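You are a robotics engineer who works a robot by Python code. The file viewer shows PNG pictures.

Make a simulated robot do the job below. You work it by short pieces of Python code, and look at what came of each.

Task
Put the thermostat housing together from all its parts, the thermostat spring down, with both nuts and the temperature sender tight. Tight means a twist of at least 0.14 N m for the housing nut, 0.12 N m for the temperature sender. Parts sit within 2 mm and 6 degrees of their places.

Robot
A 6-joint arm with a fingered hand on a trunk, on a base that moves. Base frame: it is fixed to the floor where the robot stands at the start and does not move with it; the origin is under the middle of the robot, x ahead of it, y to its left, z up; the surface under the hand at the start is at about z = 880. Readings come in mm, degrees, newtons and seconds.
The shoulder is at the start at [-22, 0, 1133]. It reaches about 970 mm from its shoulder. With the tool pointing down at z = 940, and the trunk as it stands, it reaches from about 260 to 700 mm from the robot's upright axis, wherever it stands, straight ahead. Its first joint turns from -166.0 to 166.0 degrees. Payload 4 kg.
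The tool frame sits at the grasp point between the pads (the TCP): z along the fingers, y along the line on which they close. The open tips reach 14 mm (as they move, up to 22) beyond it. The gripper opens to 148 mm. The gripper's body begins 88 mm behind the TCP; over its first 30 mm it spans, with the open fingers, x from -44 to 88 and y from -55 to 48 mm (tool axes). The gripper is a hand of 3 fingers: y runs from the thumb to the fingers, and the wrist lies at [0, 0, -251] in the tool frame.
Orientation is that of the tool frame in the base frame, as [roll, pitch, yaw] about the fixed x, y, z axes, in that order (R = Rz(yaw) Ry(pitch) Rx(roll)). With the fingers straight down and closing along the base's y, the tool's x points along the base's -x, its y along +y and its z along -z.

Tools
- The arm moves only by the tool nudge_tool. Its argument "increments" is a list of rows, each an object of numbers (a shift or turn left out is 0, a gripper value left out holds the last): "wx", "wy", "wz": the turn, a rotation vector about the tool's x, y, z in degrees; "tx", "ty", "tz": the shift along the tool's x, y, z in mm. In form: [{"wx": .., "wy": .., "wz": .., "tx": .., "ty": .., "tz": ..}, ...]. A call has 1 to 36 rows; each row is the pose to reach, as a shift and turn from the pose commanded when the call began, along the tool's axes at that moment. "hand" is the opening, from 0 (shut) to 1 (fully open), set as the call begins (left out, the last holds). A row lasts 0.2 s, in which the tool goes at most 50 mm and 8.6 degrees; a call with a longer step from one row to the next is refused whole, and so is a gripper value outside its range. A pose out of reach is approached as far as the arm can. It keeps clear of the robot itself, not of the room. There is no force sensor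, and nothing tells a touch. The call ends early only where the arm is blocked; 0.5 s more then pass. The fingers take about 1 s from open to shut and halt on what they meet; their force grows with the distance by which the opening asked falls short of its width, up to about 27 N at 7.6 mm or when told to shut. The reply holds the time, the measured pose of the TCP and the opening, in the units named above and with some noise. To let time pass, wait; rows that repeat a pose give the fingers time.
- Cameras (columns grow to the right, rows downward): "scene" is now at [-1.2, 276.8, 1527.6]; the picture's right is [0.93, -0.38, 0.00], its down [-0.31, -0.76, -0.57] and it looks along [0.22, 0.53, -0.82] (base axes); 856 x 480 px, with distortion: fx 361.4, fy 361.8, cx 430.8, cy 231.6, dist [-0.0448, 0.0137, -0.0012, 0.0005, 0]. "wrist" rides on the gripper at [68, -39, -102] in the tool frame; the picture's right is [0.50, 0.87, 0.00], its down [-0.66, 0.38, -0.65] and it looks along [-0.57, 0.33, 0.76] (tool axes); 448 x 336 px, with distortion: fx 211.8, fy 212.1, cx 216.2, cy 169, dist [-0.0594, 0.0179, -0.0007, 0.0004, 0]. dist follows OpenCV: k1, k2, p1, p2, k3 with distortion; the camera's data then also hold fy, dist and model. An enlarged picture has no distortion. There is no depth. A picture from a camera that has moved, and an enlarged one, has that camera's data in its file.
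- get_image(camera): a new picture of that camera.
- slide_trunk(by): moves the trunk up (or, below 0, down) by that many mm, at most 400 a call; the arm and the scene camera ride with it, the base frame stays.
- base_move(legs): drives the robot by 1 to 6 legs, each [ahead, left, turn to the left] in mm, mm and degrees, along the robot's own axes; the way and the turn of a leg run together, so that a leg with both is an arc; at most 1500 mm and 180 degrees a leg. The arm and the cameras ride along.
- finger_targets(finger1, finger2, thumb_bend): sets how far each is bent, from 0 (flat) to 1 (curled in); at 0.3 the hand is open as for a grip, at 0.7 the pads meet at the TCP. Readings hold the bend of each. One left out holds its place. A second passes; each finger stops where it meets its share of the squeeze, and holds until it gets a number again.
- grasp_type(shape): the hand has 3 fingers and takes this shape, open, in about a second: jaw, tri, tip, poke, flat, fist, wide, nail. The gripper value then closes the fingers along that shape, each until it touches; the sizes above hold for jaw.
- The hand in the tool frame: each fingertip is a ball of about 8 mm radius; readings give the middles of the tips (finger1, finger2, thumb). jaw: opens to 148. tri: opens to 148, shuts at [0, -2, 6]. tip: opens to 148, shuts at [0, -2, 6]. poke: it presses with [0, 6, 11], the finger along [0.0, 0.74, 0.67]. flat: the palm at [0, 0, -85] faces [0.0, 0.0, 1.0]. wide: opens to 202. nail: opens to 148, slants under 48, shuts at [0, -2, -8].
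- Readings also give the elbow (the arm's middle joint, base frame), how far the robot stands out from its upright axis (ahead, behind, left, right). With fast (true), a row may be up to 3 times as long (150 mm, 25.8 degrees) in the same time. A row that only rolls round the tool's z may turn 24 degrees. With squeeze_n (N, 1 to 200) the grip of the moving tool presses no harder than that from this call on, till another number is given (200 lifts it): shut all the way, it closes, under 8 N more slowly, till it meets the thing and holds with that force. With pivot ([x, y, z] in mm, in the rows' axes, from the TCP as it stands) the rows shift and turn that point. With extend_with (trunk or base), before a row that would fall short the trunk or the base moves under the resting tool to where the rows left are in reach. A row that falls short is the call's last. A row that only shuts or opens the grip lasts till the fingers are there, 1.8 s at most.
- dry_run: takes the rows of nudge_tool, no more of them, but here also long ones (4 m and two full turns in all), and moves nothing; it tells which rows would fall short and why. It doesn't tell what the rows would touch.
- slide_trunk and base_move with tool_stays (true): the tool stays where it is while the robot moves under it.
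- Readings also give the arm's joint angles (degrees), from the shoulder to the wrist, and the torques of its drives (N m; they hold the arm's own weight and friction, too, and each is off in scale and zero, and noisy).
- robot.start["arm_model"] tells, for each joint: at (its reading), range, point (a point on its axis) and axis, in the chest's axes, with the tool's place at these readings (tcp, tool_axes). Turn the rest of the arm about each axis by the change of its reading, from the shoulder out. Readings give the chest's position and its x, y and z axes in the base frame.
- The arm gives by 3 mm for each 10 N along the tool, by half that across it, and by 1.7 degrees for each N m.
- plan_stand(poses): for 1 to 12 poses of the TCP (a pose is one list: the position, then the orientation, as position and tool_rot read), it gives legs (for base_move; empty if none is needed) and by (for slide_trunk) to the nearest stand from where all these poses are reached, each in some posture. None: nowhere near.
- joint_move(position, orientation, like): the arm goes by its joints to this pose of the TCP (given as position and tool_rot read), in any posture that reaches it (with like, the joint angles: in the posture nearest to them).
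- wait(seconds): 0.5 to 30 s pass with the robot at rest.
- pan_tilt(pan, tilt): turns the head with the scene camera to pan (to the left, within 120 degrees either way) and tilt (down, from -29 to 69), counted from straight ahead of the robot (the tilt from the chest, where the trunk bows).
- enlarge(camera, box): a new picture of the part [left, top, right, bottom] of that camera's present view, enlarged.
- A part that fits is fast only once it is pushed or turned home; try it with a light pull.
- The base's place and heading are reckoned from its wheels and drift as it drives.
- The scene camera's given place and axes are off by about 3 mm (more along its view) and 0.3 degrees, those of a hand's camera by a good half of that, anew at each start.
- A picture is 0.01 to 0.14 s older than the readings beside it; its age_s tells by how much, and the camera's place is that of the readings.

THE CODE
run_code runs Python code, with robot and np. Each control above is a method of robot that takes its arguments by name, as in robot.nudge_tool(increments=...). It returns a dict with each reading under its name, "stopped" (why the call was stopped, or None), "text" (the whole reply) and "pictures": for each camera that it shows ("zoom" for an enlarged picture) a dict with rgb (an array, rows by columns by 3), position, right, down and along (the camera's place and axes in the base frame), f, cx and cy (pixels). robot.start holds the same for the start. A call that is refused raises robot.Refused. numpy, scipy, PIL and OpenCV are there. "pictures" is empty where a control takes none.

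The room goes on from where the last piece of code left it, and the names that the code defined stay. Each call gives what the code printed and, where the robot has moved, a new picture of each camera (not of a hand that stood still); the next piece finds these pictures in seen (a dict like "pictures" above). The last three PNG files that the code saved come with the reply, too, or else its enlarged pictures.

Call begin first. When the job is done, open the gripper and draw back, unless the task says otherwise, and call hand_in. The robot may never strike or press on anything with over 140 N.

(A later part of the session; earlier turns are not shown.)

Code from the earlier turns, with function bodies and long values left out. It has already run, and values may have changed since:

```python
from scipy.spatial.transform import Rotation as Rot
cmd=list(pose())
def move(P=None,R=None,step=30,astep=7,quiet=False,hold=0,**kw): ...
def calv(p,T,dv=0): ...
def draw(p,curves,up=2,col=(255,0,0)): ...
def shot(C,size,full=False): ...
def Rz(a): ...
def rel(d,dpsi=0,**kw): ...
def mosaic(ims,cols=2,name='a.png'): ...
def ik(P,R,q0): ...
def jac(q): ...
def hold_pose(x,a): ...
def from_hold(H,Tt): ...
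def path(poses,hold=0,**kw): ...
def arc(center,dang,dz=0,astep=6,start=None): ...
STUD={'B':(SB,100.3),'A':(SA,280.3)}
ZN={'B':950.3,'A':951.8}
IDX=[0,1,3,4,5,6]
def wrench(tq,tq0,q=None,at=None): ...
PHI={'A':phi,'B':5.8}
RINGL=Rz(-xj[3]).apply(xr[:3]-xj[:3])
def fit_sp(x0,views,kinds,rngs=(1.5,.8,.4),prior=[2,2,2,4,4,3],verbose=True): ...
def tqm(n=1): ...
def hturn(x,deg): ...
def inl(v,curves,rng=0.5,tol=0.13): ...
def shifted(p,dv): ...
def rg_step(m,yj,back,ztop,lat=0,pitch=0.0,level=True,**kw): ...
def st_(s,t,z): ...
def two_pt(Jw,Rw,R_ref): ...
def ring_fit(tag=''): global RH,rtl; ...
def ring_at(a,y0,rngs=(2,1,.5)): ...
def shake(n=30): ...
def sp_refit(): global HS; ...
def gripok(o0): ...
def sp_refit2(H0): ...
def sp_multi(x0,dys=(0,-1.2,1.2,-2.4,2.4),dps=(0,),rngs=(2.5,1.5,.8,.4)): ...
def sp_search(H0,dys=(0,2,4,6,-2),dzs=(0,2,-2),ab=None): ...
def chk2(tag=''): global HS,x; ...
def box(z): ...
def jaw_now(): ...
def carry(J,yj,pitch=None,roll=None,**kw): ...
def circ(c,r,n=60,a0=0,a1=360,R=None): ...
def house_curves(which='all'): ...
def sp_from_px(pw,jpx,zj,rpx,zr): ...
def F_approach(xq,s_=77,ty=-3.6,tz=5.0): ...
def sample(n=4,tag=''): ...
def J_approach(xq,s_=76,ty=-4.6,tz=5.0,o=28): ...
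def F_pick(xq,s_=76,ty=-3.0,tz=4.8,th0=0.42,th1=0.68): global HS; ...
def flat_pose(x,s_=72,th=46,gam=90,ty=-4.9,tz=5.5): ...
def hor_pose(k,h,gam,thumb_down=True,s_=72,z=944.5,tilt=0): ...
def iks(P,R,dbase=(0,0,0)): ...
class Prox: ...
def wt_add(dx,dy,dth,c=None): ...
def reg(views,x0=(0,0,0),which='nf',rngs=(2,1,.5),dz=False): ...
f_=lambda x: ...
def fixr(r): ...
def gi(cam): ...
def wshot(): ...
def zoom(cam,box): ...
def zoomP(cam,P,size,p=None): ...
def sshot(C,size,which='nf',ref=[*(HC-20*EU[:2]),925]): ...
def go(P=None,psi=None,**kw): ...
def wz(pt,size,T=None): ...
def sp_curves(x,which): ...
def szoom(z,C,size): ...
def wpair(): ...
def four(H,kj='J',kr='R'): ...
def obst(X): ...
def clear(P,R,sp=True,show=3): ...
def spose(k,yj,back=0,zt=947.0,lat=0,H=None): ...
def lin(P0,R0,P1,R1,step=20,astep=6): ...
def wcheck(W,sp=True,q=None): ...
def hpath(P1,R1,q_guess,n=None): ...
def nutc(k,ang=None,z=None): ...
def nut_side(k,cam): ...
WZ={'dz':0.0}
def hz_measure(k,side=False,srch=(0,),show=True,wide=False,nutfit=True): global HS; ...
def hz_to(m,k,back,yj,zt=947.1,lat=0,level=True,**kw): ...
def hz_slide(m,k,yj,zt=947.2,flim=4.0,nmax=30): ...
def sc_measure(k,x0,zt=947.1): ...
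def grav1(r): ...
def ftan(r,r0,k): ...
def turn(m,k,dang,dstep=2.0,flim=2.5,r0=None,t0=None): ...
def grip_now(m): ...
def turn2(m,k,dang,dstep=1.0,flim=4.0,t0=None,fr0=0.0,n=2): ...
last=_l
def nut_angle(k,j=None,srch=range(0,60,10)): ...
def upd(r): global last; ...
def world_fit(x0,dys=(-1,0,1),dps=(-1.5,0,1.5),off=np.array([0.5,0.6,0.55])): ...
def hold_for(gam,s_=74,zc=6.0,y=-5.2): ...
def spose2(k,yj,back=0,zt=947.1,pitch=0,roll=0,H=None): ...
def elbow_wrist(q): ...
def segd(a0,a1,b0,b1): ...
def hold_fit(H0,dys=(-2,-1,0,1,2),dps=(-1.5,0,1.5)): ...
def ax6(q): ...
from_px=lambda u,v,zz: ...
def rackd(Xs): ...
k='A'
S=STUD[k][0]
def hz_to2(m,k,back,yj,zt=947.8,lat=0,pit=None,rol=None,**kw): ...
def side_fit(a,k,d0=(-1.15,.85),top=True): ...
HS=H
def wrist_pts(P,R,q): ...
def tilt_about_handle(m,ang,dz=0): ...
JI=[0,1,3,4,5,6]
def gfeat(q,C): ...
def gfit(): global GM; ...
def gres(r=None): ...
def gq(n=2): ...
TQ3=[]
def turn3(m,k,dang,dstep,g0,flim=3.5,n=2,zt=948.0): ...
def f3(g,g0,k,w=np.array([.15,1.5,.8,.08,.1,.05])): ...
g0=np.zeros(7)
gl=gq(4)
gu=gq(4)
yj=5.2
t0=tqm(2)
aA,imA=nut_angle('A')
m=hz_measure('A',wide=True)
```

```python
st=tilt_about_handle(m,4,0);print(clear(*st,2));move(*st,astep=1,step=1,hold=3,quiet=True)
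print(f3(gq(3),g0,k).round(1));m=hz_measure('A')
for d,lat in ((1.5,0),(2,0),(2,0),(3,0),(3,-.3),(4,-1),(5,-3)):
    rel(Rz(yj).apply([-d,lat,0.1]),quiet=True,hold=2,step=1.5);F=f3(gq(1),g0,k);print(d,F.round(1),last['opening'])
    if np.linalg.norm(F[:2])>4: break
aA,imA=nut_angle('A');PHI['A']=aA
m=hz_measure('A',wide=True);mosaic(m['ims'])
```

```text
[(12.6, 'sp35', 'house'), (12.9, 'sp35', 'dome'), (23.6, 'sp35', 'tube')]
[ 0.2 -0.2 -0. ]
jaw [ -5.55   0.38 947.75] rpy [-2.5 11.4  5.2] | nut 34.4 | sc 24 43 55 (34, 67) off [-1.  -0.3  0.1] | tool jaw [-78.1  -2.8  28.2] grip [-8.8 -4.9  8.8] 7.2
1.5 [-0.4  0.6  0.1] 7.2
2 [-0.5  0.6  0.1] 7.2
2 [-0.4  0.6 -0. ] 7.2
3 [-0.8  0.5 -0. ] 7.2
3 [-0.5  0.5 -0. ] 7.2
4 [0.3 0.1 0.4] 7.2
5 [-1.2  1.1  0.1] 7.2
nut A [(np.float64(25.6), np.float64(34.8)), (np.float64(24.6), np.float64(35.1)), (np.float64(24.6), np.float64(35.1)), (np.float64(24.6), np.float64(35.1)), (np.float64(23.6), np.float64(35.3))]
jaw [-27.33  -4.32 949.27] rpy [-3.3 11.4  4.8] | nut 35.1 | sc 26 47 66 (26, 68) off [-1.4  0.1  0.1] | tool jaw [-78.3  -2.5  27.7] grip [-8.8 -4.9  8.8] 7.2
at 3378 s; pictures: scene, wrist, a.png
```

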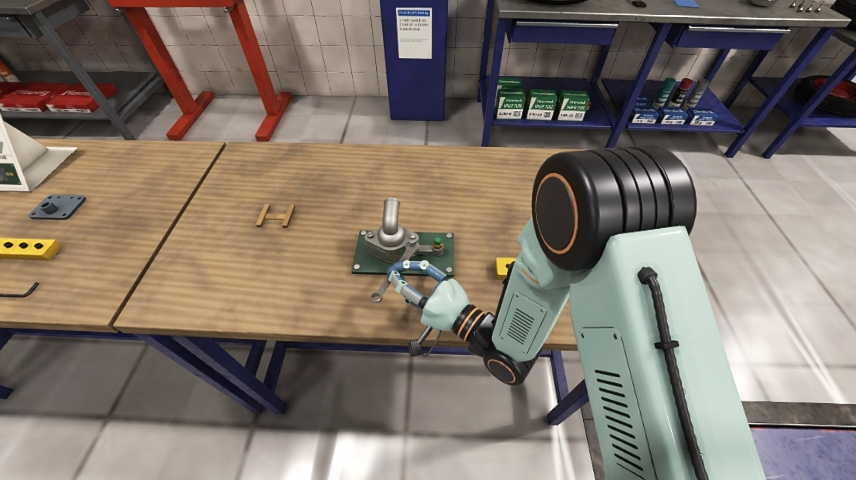

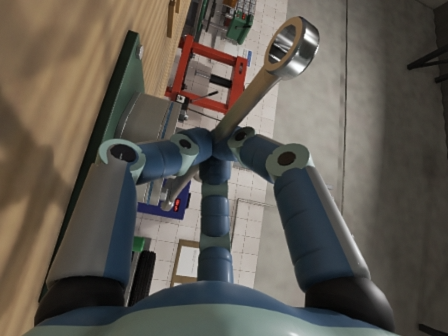

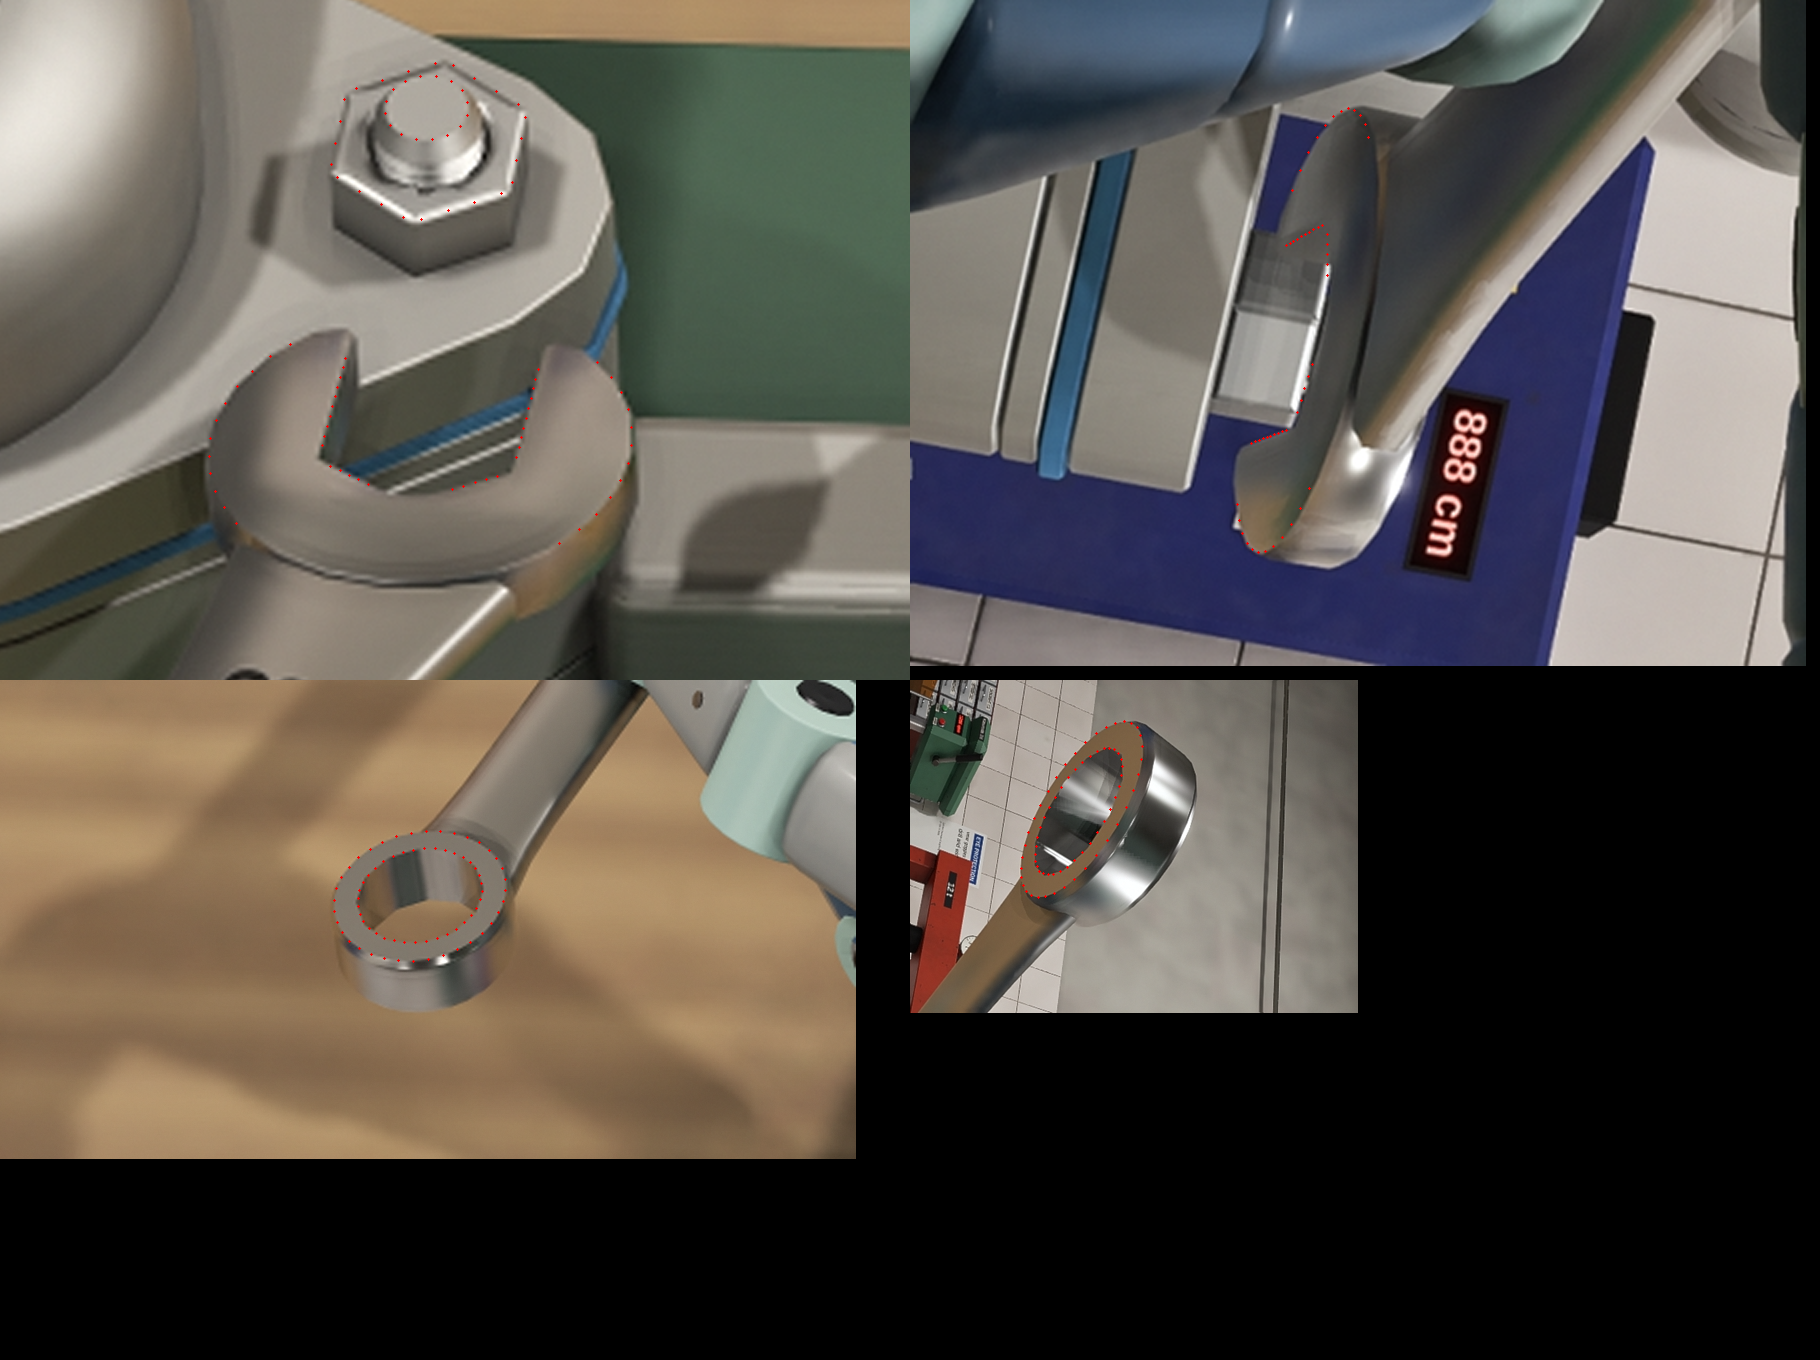

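```python
PHI['A']=35.0
H,ims=hold_fit(HS);HS=H
P0,R0=cmd[0]+[0,0,24],cmd[1]
P1,R1=spose2('A',65,30,975,10,-1.5);P2,R2=spose2('A',65,24,951.5,10,-1.5)
Pm,Rm=spose2('A',35,30,975,10,-2.5)
W=lin(*cmd,P0,R0,step=8)+lin(P0,R0,Pm,Rm,step=10,astep=2.5)+lin(Pm,Rm,P1,R1,step=10,astep=2.5)+lin(P1,R1,P2,R2,step=5);c,q=wcheck(W,sp=2);assert c>8
for i in range(0,len(W),4): path(W[i:i+4],hold=2)
m=hz_measure('A',wide=True);d,sc,n,cs=side_fit(m['a'],'A');print(d,sc,'scene lateral',-WZ['off'][:2]@n[:2]);mosaic(m['ims'])
```

```text
(25, 67) rpy [-3.2 11.4  4.7] s 81.1 [ 0.  -5.   6.4] gamma 75.0 jaw [-78.3  -2.5  27.7] up [0.06 0.98 0.17] 7.2
worst (9.4, 'body', 'rack', [321.0, 393.0, 968.0]) q min [ -23.   46.    0.   69. -111. -109.    7.] max [ -5.  66.   0. 131. -40. -89.  47.] min TCP x 273.0
jaw [-24.51   1.16 951.96] rpy [-1.8  9.8 64.9] | nut 35.4 | sc 27 51 60 (38, 65) off [-0.6  0.5 -0.1] | tool jaw [-78.3  -2.1  27.8] grip [-8.8 -4.8  8.9] 7.2
[-1.19  0.23] 12 scene lateral -0.7358775904112242
at 3389 s; pictures: scene, wrist, a.png
```

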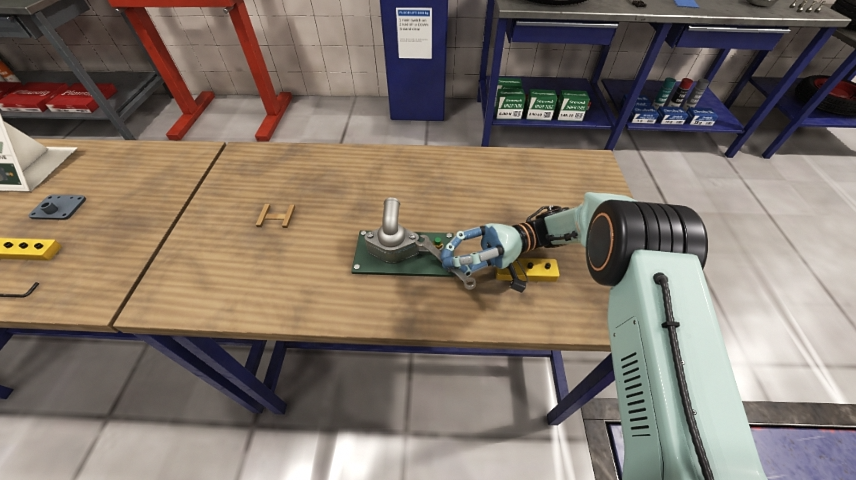

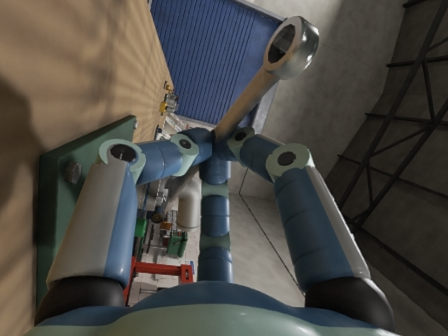

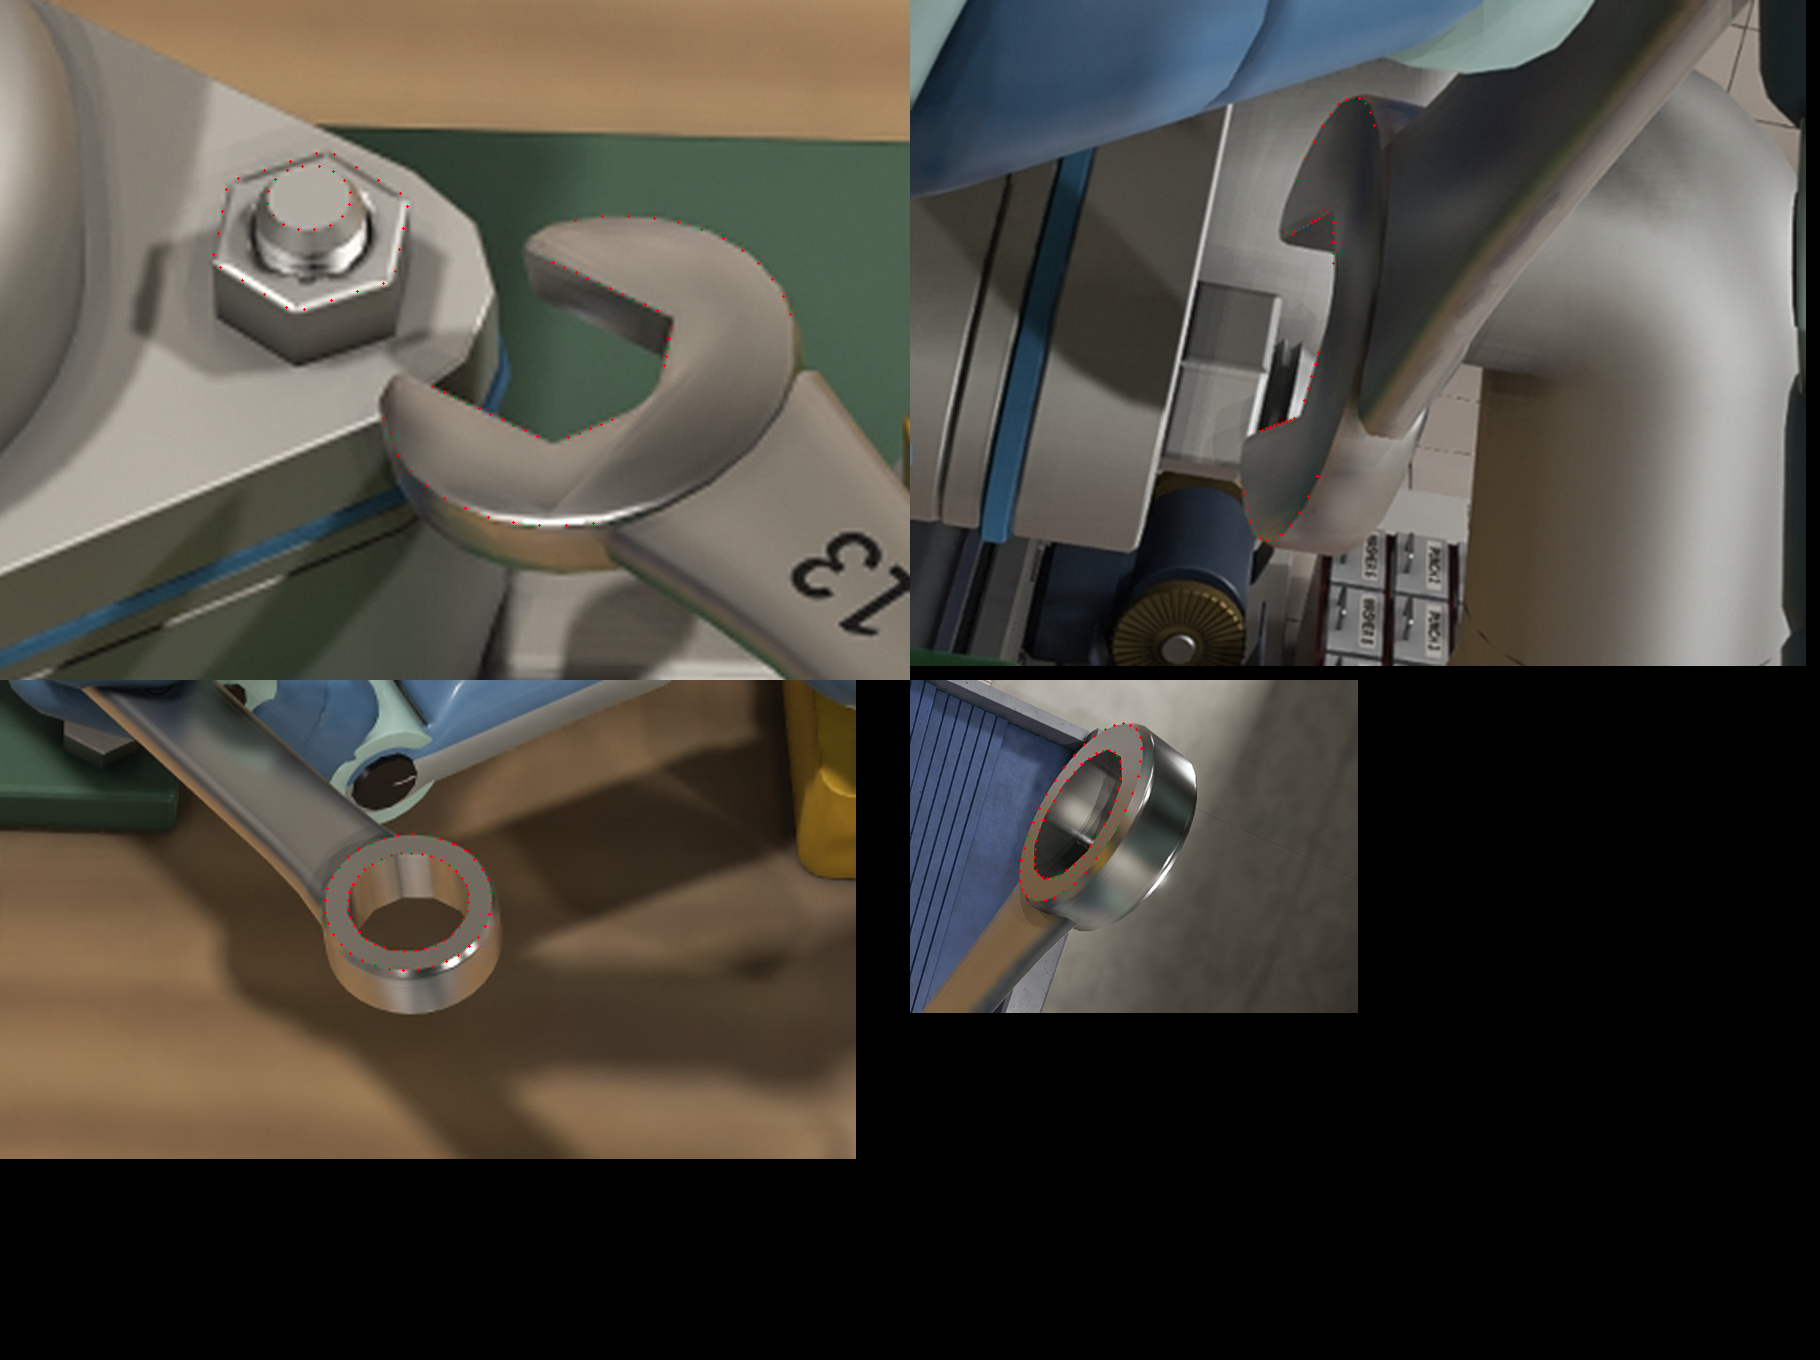

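```python
ZN['A']=946.75;WZ['dz']=0.5;print(TQ3[0][3]['tool_rot'],TQ3[0][3]['position'],TQ3[0][1])
gfit()
hz_to2(m,'A',17.5,65.2,949.0,pit=10.5,rol=-1.5)
m=hz_measure('A')
m,ok=hz_slide(m,'A',65.2,zt=948.7,flim=3.5,nmax=16);print(ok);mosaic(m['ims'])
```

```text
[93.0, -10.5, -148.8] [328.08, 420.16, 967.3] 61.44074559010738
j 1 sd 0.162 fric 0.096 last resid [-0.06 -0.01  0.37 -0.37 -0.49 -0.16  0.37  0.05  0.   -0.02]
j 2 sd 0.181 fric -0.09 last resid [-0.07 -0.27  0.47 -0.47  0.25 -0.19 -0.05 -0.11  0.17  0.44]
j 4 sd 0.157 fric 0.026 last resid [-0.03 -0.08  0.37 -0.24  0.2  -0.07  0.01 -0.01 -0.04 -0.29]
j 5 sd 0.103 fric -0.043 last resid [ 0.03  0.05 -0.09  0.14 -0.25 -0.09  0.12  0.08 -0.03  0.02]
j 6 sd 0.042 fric -0.0 last resid [ 0.06  0.08 -0.11  0.15  0.02 -0.01 -0.01  0.03  0.    0.01]
j 7 sd 0.021 fric -0.01 last resid [ 0.02  0.01 -0.07  0.04 -0.01  0.03  0.02  0.    0.    0.05]
jaw [-18.34  -0.9  949.43] rpy [-2.  10.5 65. ] | nut 35.3 | sc 26 51 64 (35, 64) off [-1.7 -0.1 -0.1] | tool jaw [-78.3  -2.   27.8] grip [-8.8 -4.8  8.9] 7.2
F [ 0.5  0.4 -0.1] jaw [-15.45  -1.15 948.31] rpy [-2.  10.6 64.9] | nut 35.5 | sc 26 45 68 (39, 65) off [-0.8 -0.2 -0. ] | tool jaw [-78.3  -2.   27.7] grip [-8.8 -4.8  8.9] 7.2
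F [ 0.   0.1 -0. ] jaw [-14.74   0.07 948.85] rpy [-2.  10.6 64.9] | nut 35.1 | sc 27 49 65 (39, 64) off [-1.  -0.1 -0. ] | tool jaw [-78.3  -2.1  27.7] grip [-8.8 -4.8  8.9] 7.2
F [ 0.   0.2 -0. ] jaw [-13.28  -0.03 948.2 ] rpy [-3.6 11.3 64.8] | nut 35.0 | sc 28 49 64 (40, 63) off [-1.5  0.3  0. ] | tool jaw [-78.3  -2.6  27.9] grip [-8.8 -5.   9.1] 7.2
F [-0.3  0.4  0.1] jaw [-12.64   0.1  948.28] rpy [-3.2 11.4 64.5] | nut 35.0 | sc 28 48 66 (42, 65) off [-1.2 -0.3 -0. ] | tool jaw [-78.5  -2.9  27.5] grip [-8.9 -5.   9.1] 7.2
F [ 0.7 -0.2 -0.1] jaw [-11.31  -0.15 947.72] rpy [-2.9 11.7 64.6] | nut 34.7 | sc 28 46 66 (40, 65) off [-0.4  0.4 -0. ] | tool jaw [-78.4  -3.3  27.4] grip [-8.8 -5.   9.1] 7.2
F [ 1.   0.1 -0.2] jaw [-11.33  -0.1  947.79] rpy [-2.8 11.7 64.7] | nut 34.7 | sc 27 46 67 (37, 64) off [-0.5  0.1 -0. ] | tool jaw [-78.4  -3.4  27.5] grip [-8.8 -5.   9.1] 7.2
F [ 0.8 -0.2 -0.1] jaw [-10.41   0.33 948.47] rpy [-2.7 11.5 64.8] | nut 34.6 | sc 27 46 67 (40, 65) off [-1.4 -0.2 -0. ] | tool jaw [-78.4  -3.3  27.6] grip [-8.8 -5.   9. ] 7.2
F [ 0.6 -0.1 -0. ] jaw [ -8.7   -0.1  947.87] rpy [-2.6 12.1 64.9] | nut 34.7 | sc 29 40 69 (36, 64) off [-0.7  0.3 -0. ] | tool jaw [-78.4  -4.1  27.6] grip [-8.8 -5.1  9. ] 7.2
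F [ 0.8  0.  -0.2] jaw [ -7.18   0.04 948.17] rpy [-2.6 12.  64.9] | nut 35.0 | sc 12 37 69 (41, 65) off [-0.9 -0.4 -0. ] | tool jaw [-78.4  -4.1  27.6] grip [-8.8 -5.1  9. ] 7.2
F [0.4 0.  0. ] jaw [ -5.23   0.1  948.36] rpy [-2.6 12.6 64.5] | nut 35.0 | sc 12 38 67 (37, 62) off [-1.4 -0.1 -0. ] | tool jaw [-78.6  -4.8  27. ] grip [-8.9 -5.2  9. ] 7.2
F [ 0.7 -0.   0. ] jaw [ -2.89   0.02 948.33] rpy [-2.8 12.5 64.8] | nut 35.0 | sc 13 37 67 (33, 61) off [-1.   0.  -0.1] | tool jaw [-78.5  -4.6  27.4] grip [-8.8 -5.2  9. ] 7.2
F [0.6 0.1 0.1] jaw [ -0.93  -0.04 948.21] rpy [-2.9 12.4 64.7] | nut 35.0 | sc 13 40 66 (28, 62) off [-1.1 -0.2 -0. ] | tool jaw [-78.5  -4.2  27.3] grip [-8.9 -5.2  9. ] 7.2
True
at 3399 s; pictures: scene, wrist, a.png
```

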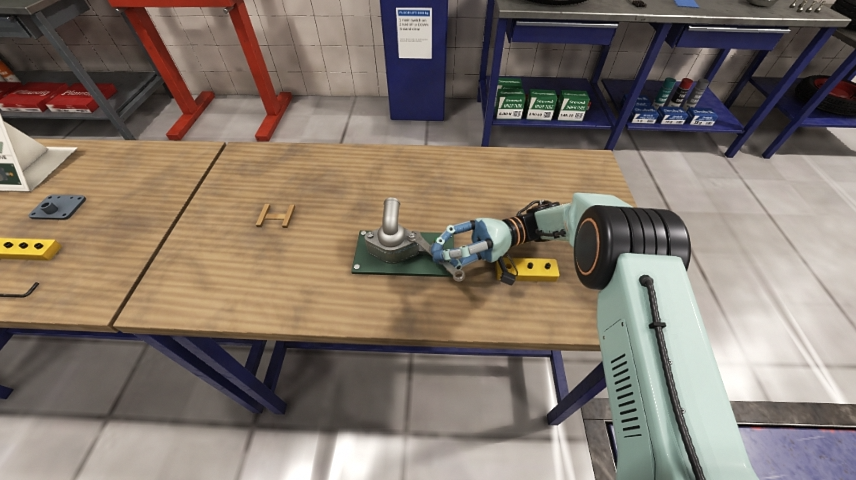

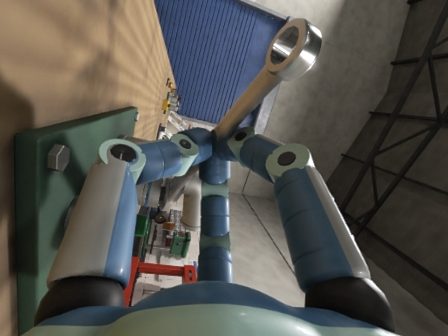

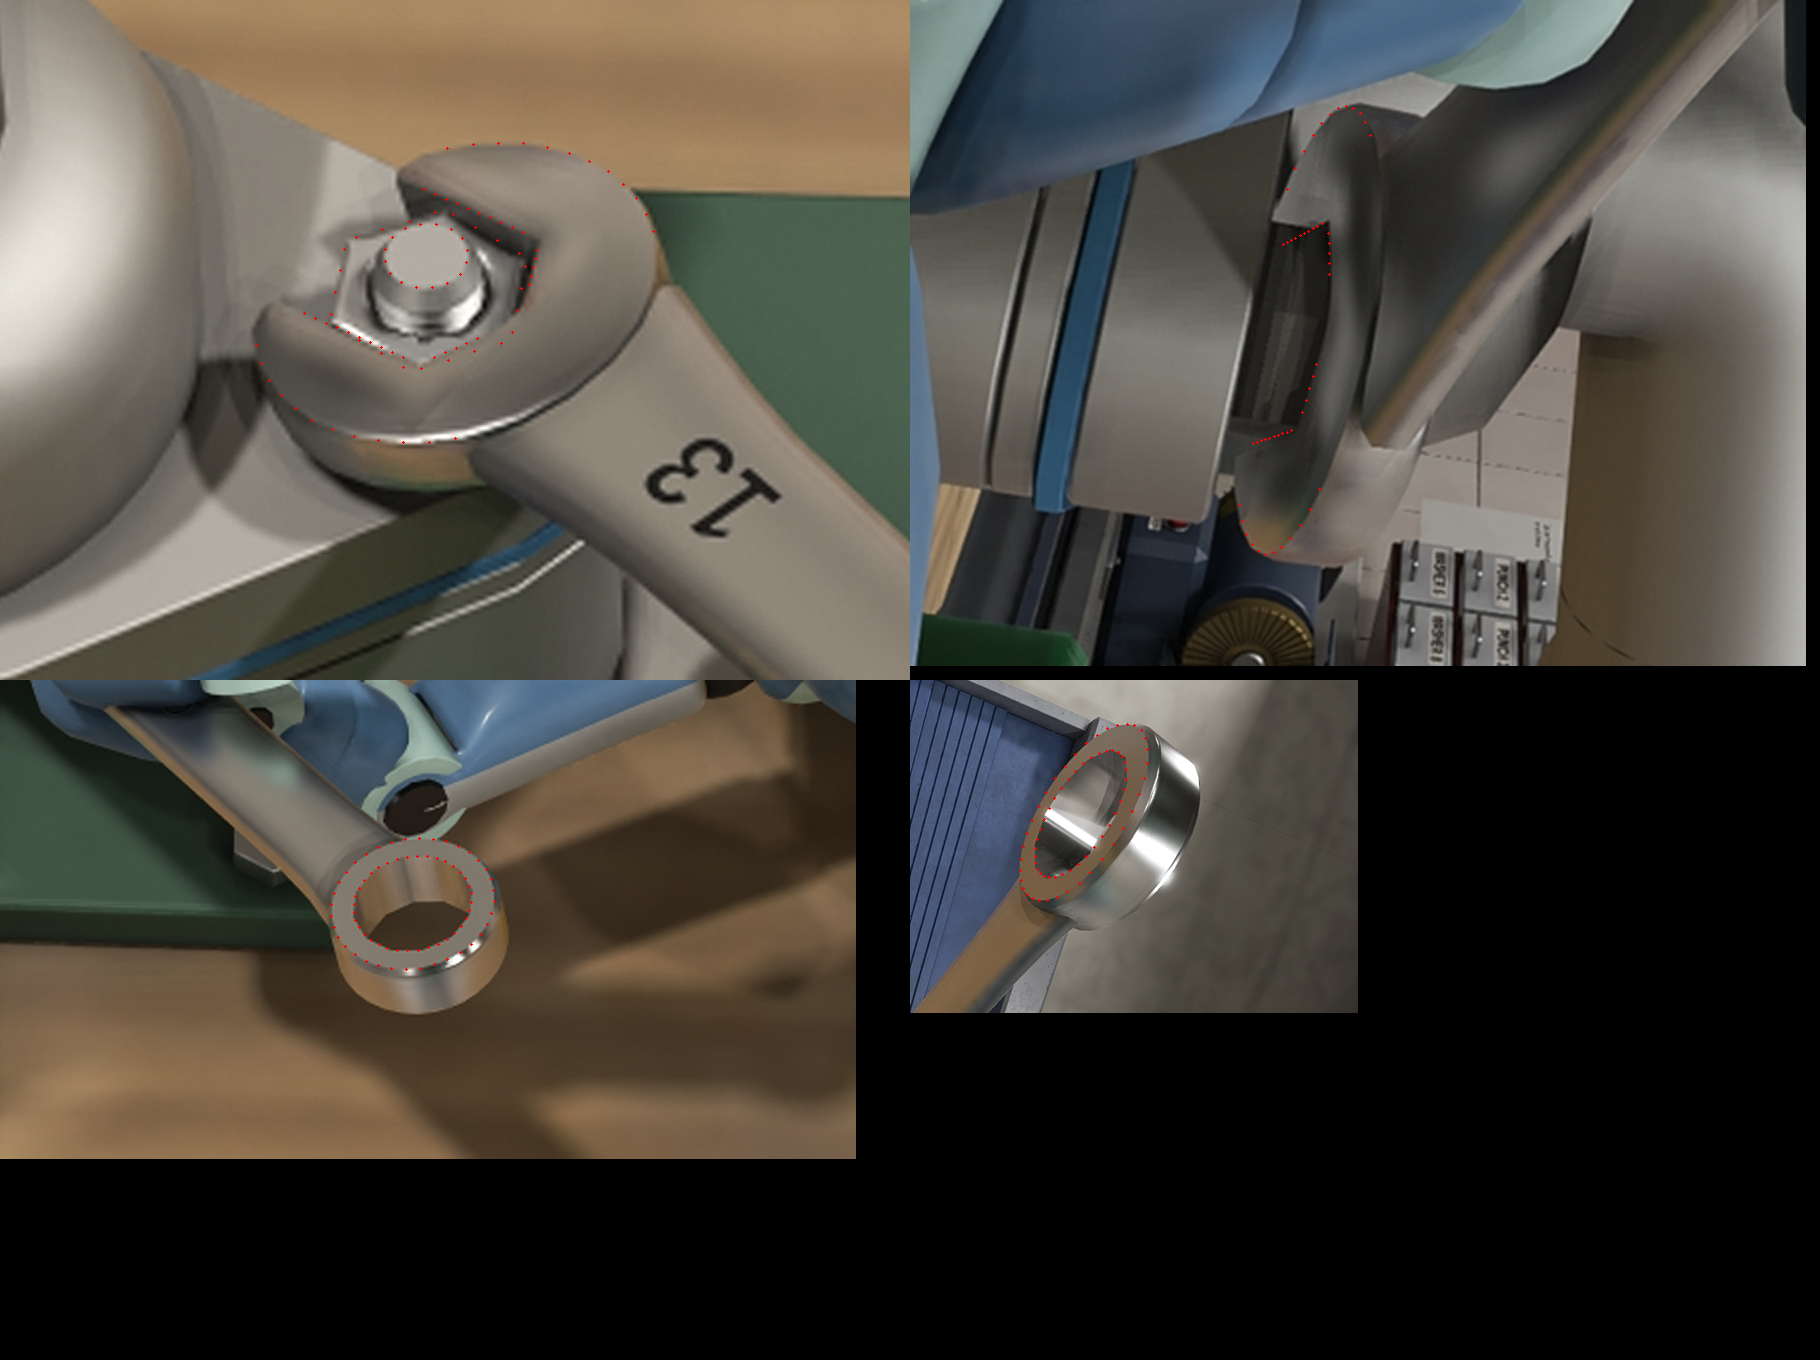

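```python
print(last['tool_rot'],last['position'])
def arc_clear(st,n=11):
    q=np.array(last['joint angles'],float);row=[]
    for i,(Pq,Rq) in enumerate(arc(S,-2.5*n,astep=2.5,start=st)):
        q,cst=ik(Pq,Rq,q);row.append(round(min(rackd(x_) for x_ in wrist_pts(Pq,Rq,q))))
    return row
for ang in (-4,-5,-6):
    st=tilt_about_handle(m,ang,-1.5);print(ang,st[1].as_euler('xyz',degrees=True).round(1),st[0].round(1),(st[0]+st[1].apply([0,0,-251])).round(),arc_clear(st))
r0=TQ3[0][3];print('first stroke wrist',(np.array(r0['position'])+Rot.from_euler('xyz',r0['tool_rot'],degrees=True).apply([0,0,-251])).round())
```

```text
[87.1, -11.8, -145.8] [331.72, 416.0, 968.3]
-4 [  90.7  -11.  -145.5] [331.3 414.4 966.3] [474. 208. 969.] [33, 27, 20, 11, 3, 4, 10, 17, 21, 25, 29]
-5 [  91.7  -10.7 -145.5] [331.2 414.5 966.5] [474. 208. 974.] [36, 30, 23, 15, 7, 8, 13, 19, 25, 29, 33]
-6 [  92.7  -10.5 -145.5] [331.1 414.6 966.6] [475. 209. 978.] [39, 34, 27, 18, 12, 12, 17, 23, 28, 33, 37]
first stroke wrist [460. 207. 980.]
at 3399 s; pictures: none, as the robot has not moved
```

```python
st=tilt_about_handle(m,-5.5,-1.8);move(*st,astep=1,step=1,hold=3,quiet=True)
m=hz_measure('A',nutfit=False);H,ims=hold_fit(HS,dys=(0,),dps=(0,))
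gu=gq(5);print('unloaded',f3(gu,g0,k).round(2),gu[JI].round(2))
m=turn3(m,'A',9,3,g0,flim=3.0,n=3);mosaic(m['ims'])
```

```text
jaw [ -1.6   -0.09 946.88] rpy [-8.7 13.5 64.7] | nut 35.0 | sc 13 16 44 (13, 32) off [-0.7  0.2 -0.3] | tool jaw [-78.3  -3.9  26.8] grip [-8.8 -5.6  8. ] 7.2
(15, 35) rpy [-8.6 13.5 64.8] s 81.1 [ 0.  -5.6  5.8] gamma 75.3 jaw [-78.4  -3.9  26.7] up [0.06 0.98 0.21] 7.2
unloaded [ 0.04 -0.14 -0.56] [-0.03  0.19 -0.05 -0.06  0.13 -0.01]
 3.0 F [ 0.2  0.  -0.3] [-0.1   0.03  0.09 -0.06  0.05 -0.02] jaw [ -0.3  -0.8 947.1] [-7.3 13.  61.8] 23 (15, 35) in hand [-78.   -3.8  26.8] [ 0.  -5.7  5.1] 7.2
 6.0 F [-0.   0.5 -0. ] [ 0.1   0.25  0.   -0.1  -0.05  0.  ] jaw [ -0.5  -0.6 947.4] [-7.3 12.5 58.7] 23 (14, 33) in hand [-78.1  -3.2  26.8] [-0.  -5.7  5.1] 7.2
 9.0 F [ 0.3  0.5 -0.1] [-0.12  0.22  0.1  -0.12 -0.06  0.02] jaw [ -0.4  -0.6 947.3] [-7.2 12.5 56.1] 23 (16, 38) in hand [-77.9  -2.8  27.1] [-0.1 -5.7  4.9] 7.2
at 3407 s; pictures: scene, wrist, a.png
```

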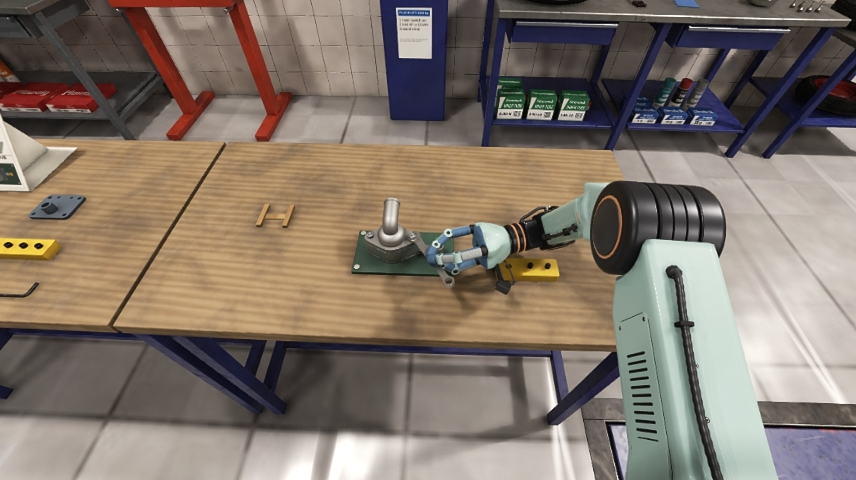

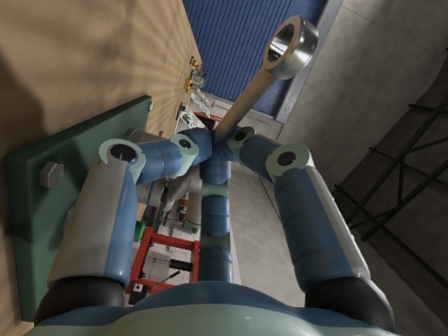

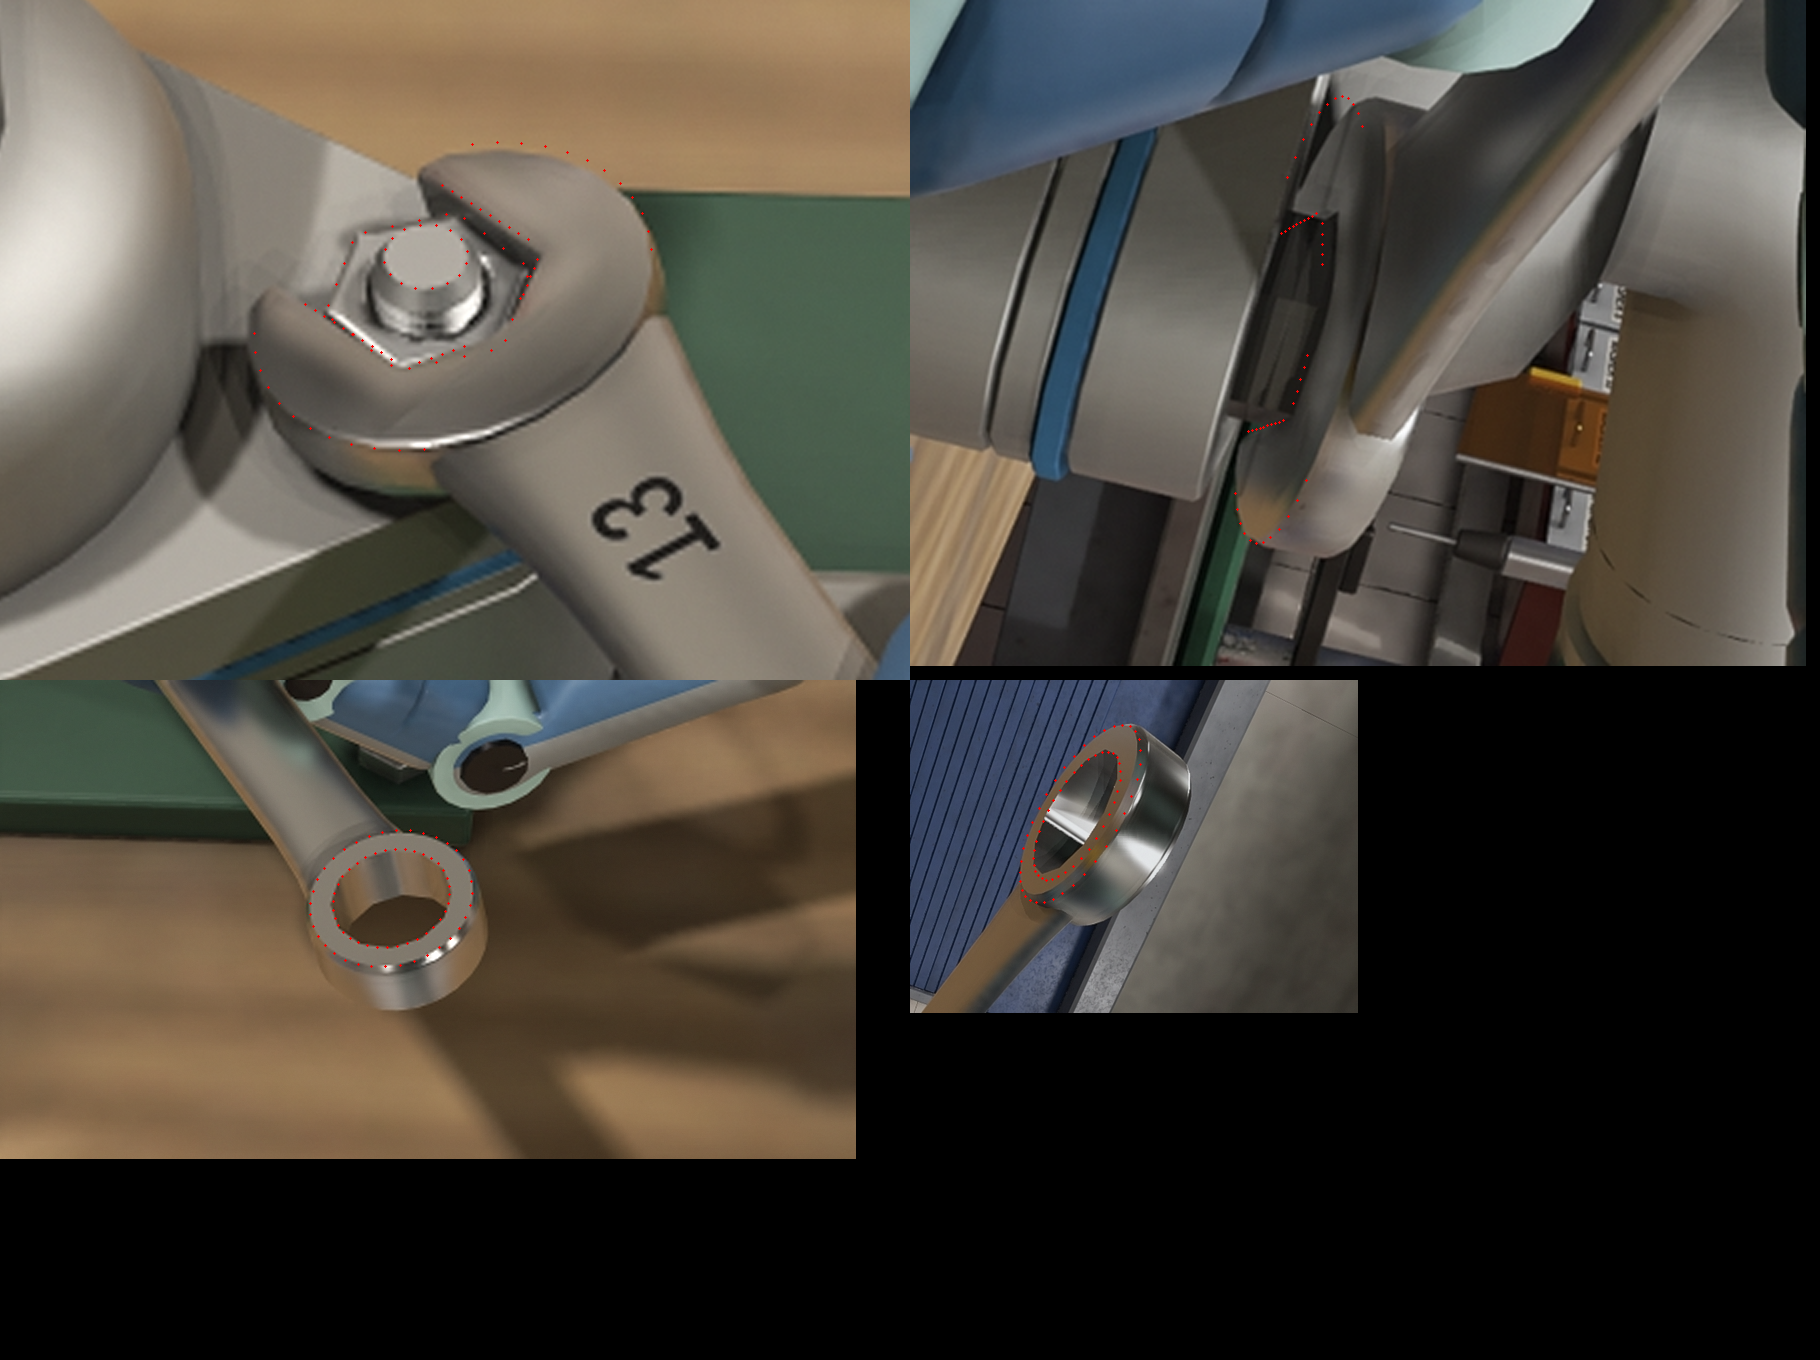

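```python
def hold_fit(H0,dys=(-1,0,1),dps=(-1,0,1),drs=(0,)):
    a=shot(from_hold(H0,cmd)[:3],44);x0=from_hold(H0,a['T']);R0_=Rot.from_rotvec(x0[3:],degrees=True);b=calv(zoomP('wrist',x0[:3]+R0_.apply(RINGL),46,a['full']),a['T']);best=None
    G=x0[:3]+R0_.apply(Rz(-15.4).apply([-81,0,0]))
    for dy in dys:
      for dp in dps:
        for dr in drs:
            D=R0_*Rz(dy-15.4)*Rot.from_euler('xy',[dr,dp],degrees=True)*Rz(15.4)*R0_.inv();x1=np.r_[G+D.apply(x0[:3]-G),(D*R0_).as_rotvec(degrees=True)]
            xw=fit_sp(x1,[a,b],'JR',rngs=(1.4,.7,.4),prior=[1,1,1,3,3,3],verbose=False);nw=(inl(a,sp_curves(xw,'J')),inl(b,sp_curves(xw,'R'),.6,.2))
            if best is None or sum(nw)>sum(best[0]): best=(nw,xw)
    xw=best[1];H=hold_pose(xw,a);e=H[1].apply(Rz(-15.4).apply([-1,0,0]));C0=H[0]+H[1].apply([0,0,-1.5]);s_=-C0[0]/e[0]
    print(best[0],'rpy',Rot.from_rotvec(xw[3:],degrees=True).as_euler('xyz',degrees=True).round(1),'s',round(s_,1),(C0+e*s_).round(1),'gamma',round(np.degrees(np.arctan2(e[0],-e[2])),1),'jaw',H[0].round(1),'up',H[1].apply([0,0,1]).round(3),last['opening'])
    return H,[draw(a,sp_curves(xw,'J')),draw(b,sp_curves(xw,'R'))]
H,ims=hold_fit(HS,drs=(0,3,6));HS=H
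m=hz_measure('A',nutfit=False)
m=turn3(m,'A',12,3,g0,flim=3.0,n=3,zt=947.8);mosaic(m['ims'])
```

```text
(29, 64) rpy [-4.1 11.6 56.1] s 81.2 [ 0.  -5.   6.6] gamma 75.3 jaw [-78.4  -2.   27.5] up [0.05 0.99 0.12] 7.2
jaw [ -0.85  -0.01 947.97] rpy [-4.  11.6 56.1] | nut 28.2 | sc 14 42 70 (27, 66) off [-0.5 -0.1 -0.1] | tool jaw [-78.4  -2.   27.5] grip [-8.9 -4.9  9. ] 7.2
 3.0 F [0.6 0.3 0.1] [-0.34  0.13  0.08 -0.08 -0.09  0.  ] jaw [ -0.9   0.  948.1] [-4.1 11.8 52.9] 43 (32, 66) in hand [-78.6  -2.9  27.1] [-0.2 -5.   6.8] 7.2
 6.0 F [ 0.9 -0.7 -0.2] [-0.56 -0.07  0.06  0.06  0.07  0.01] jaw [ -0.9  -0.  948. ] [-3.7 11.9 50.4] 41 (36, 65) in hand [-78.3  -3.2  27.8] [-0.1 -5.   6.7] 7.2
 9.0 F [ 0.5  0.2 -0.1] [-0.3   0.04  0.2  -0.09 -0.03  0.01] jaw [ -0.9   0.1 948.1] [-3.9 11.4 47.3] 34 (27, 68) in hand [-78.4  -2.1  27.6] [-0.2 -5.   6.8] 7.2
12.0 F [ 0.5 -0.3 -0.3] [-0.26  0.21  0.2  -0.01  0.07  0.01] jaw [ -1.2   0.2 948.4] [-4.2 11.3 44.5] 38 (32, 66) in hand [-78.2  -1.6  28.4] [-0.2 -4.9  6.8] 7.2
at 3414 s; pictures: scene, wrist, a.png
```

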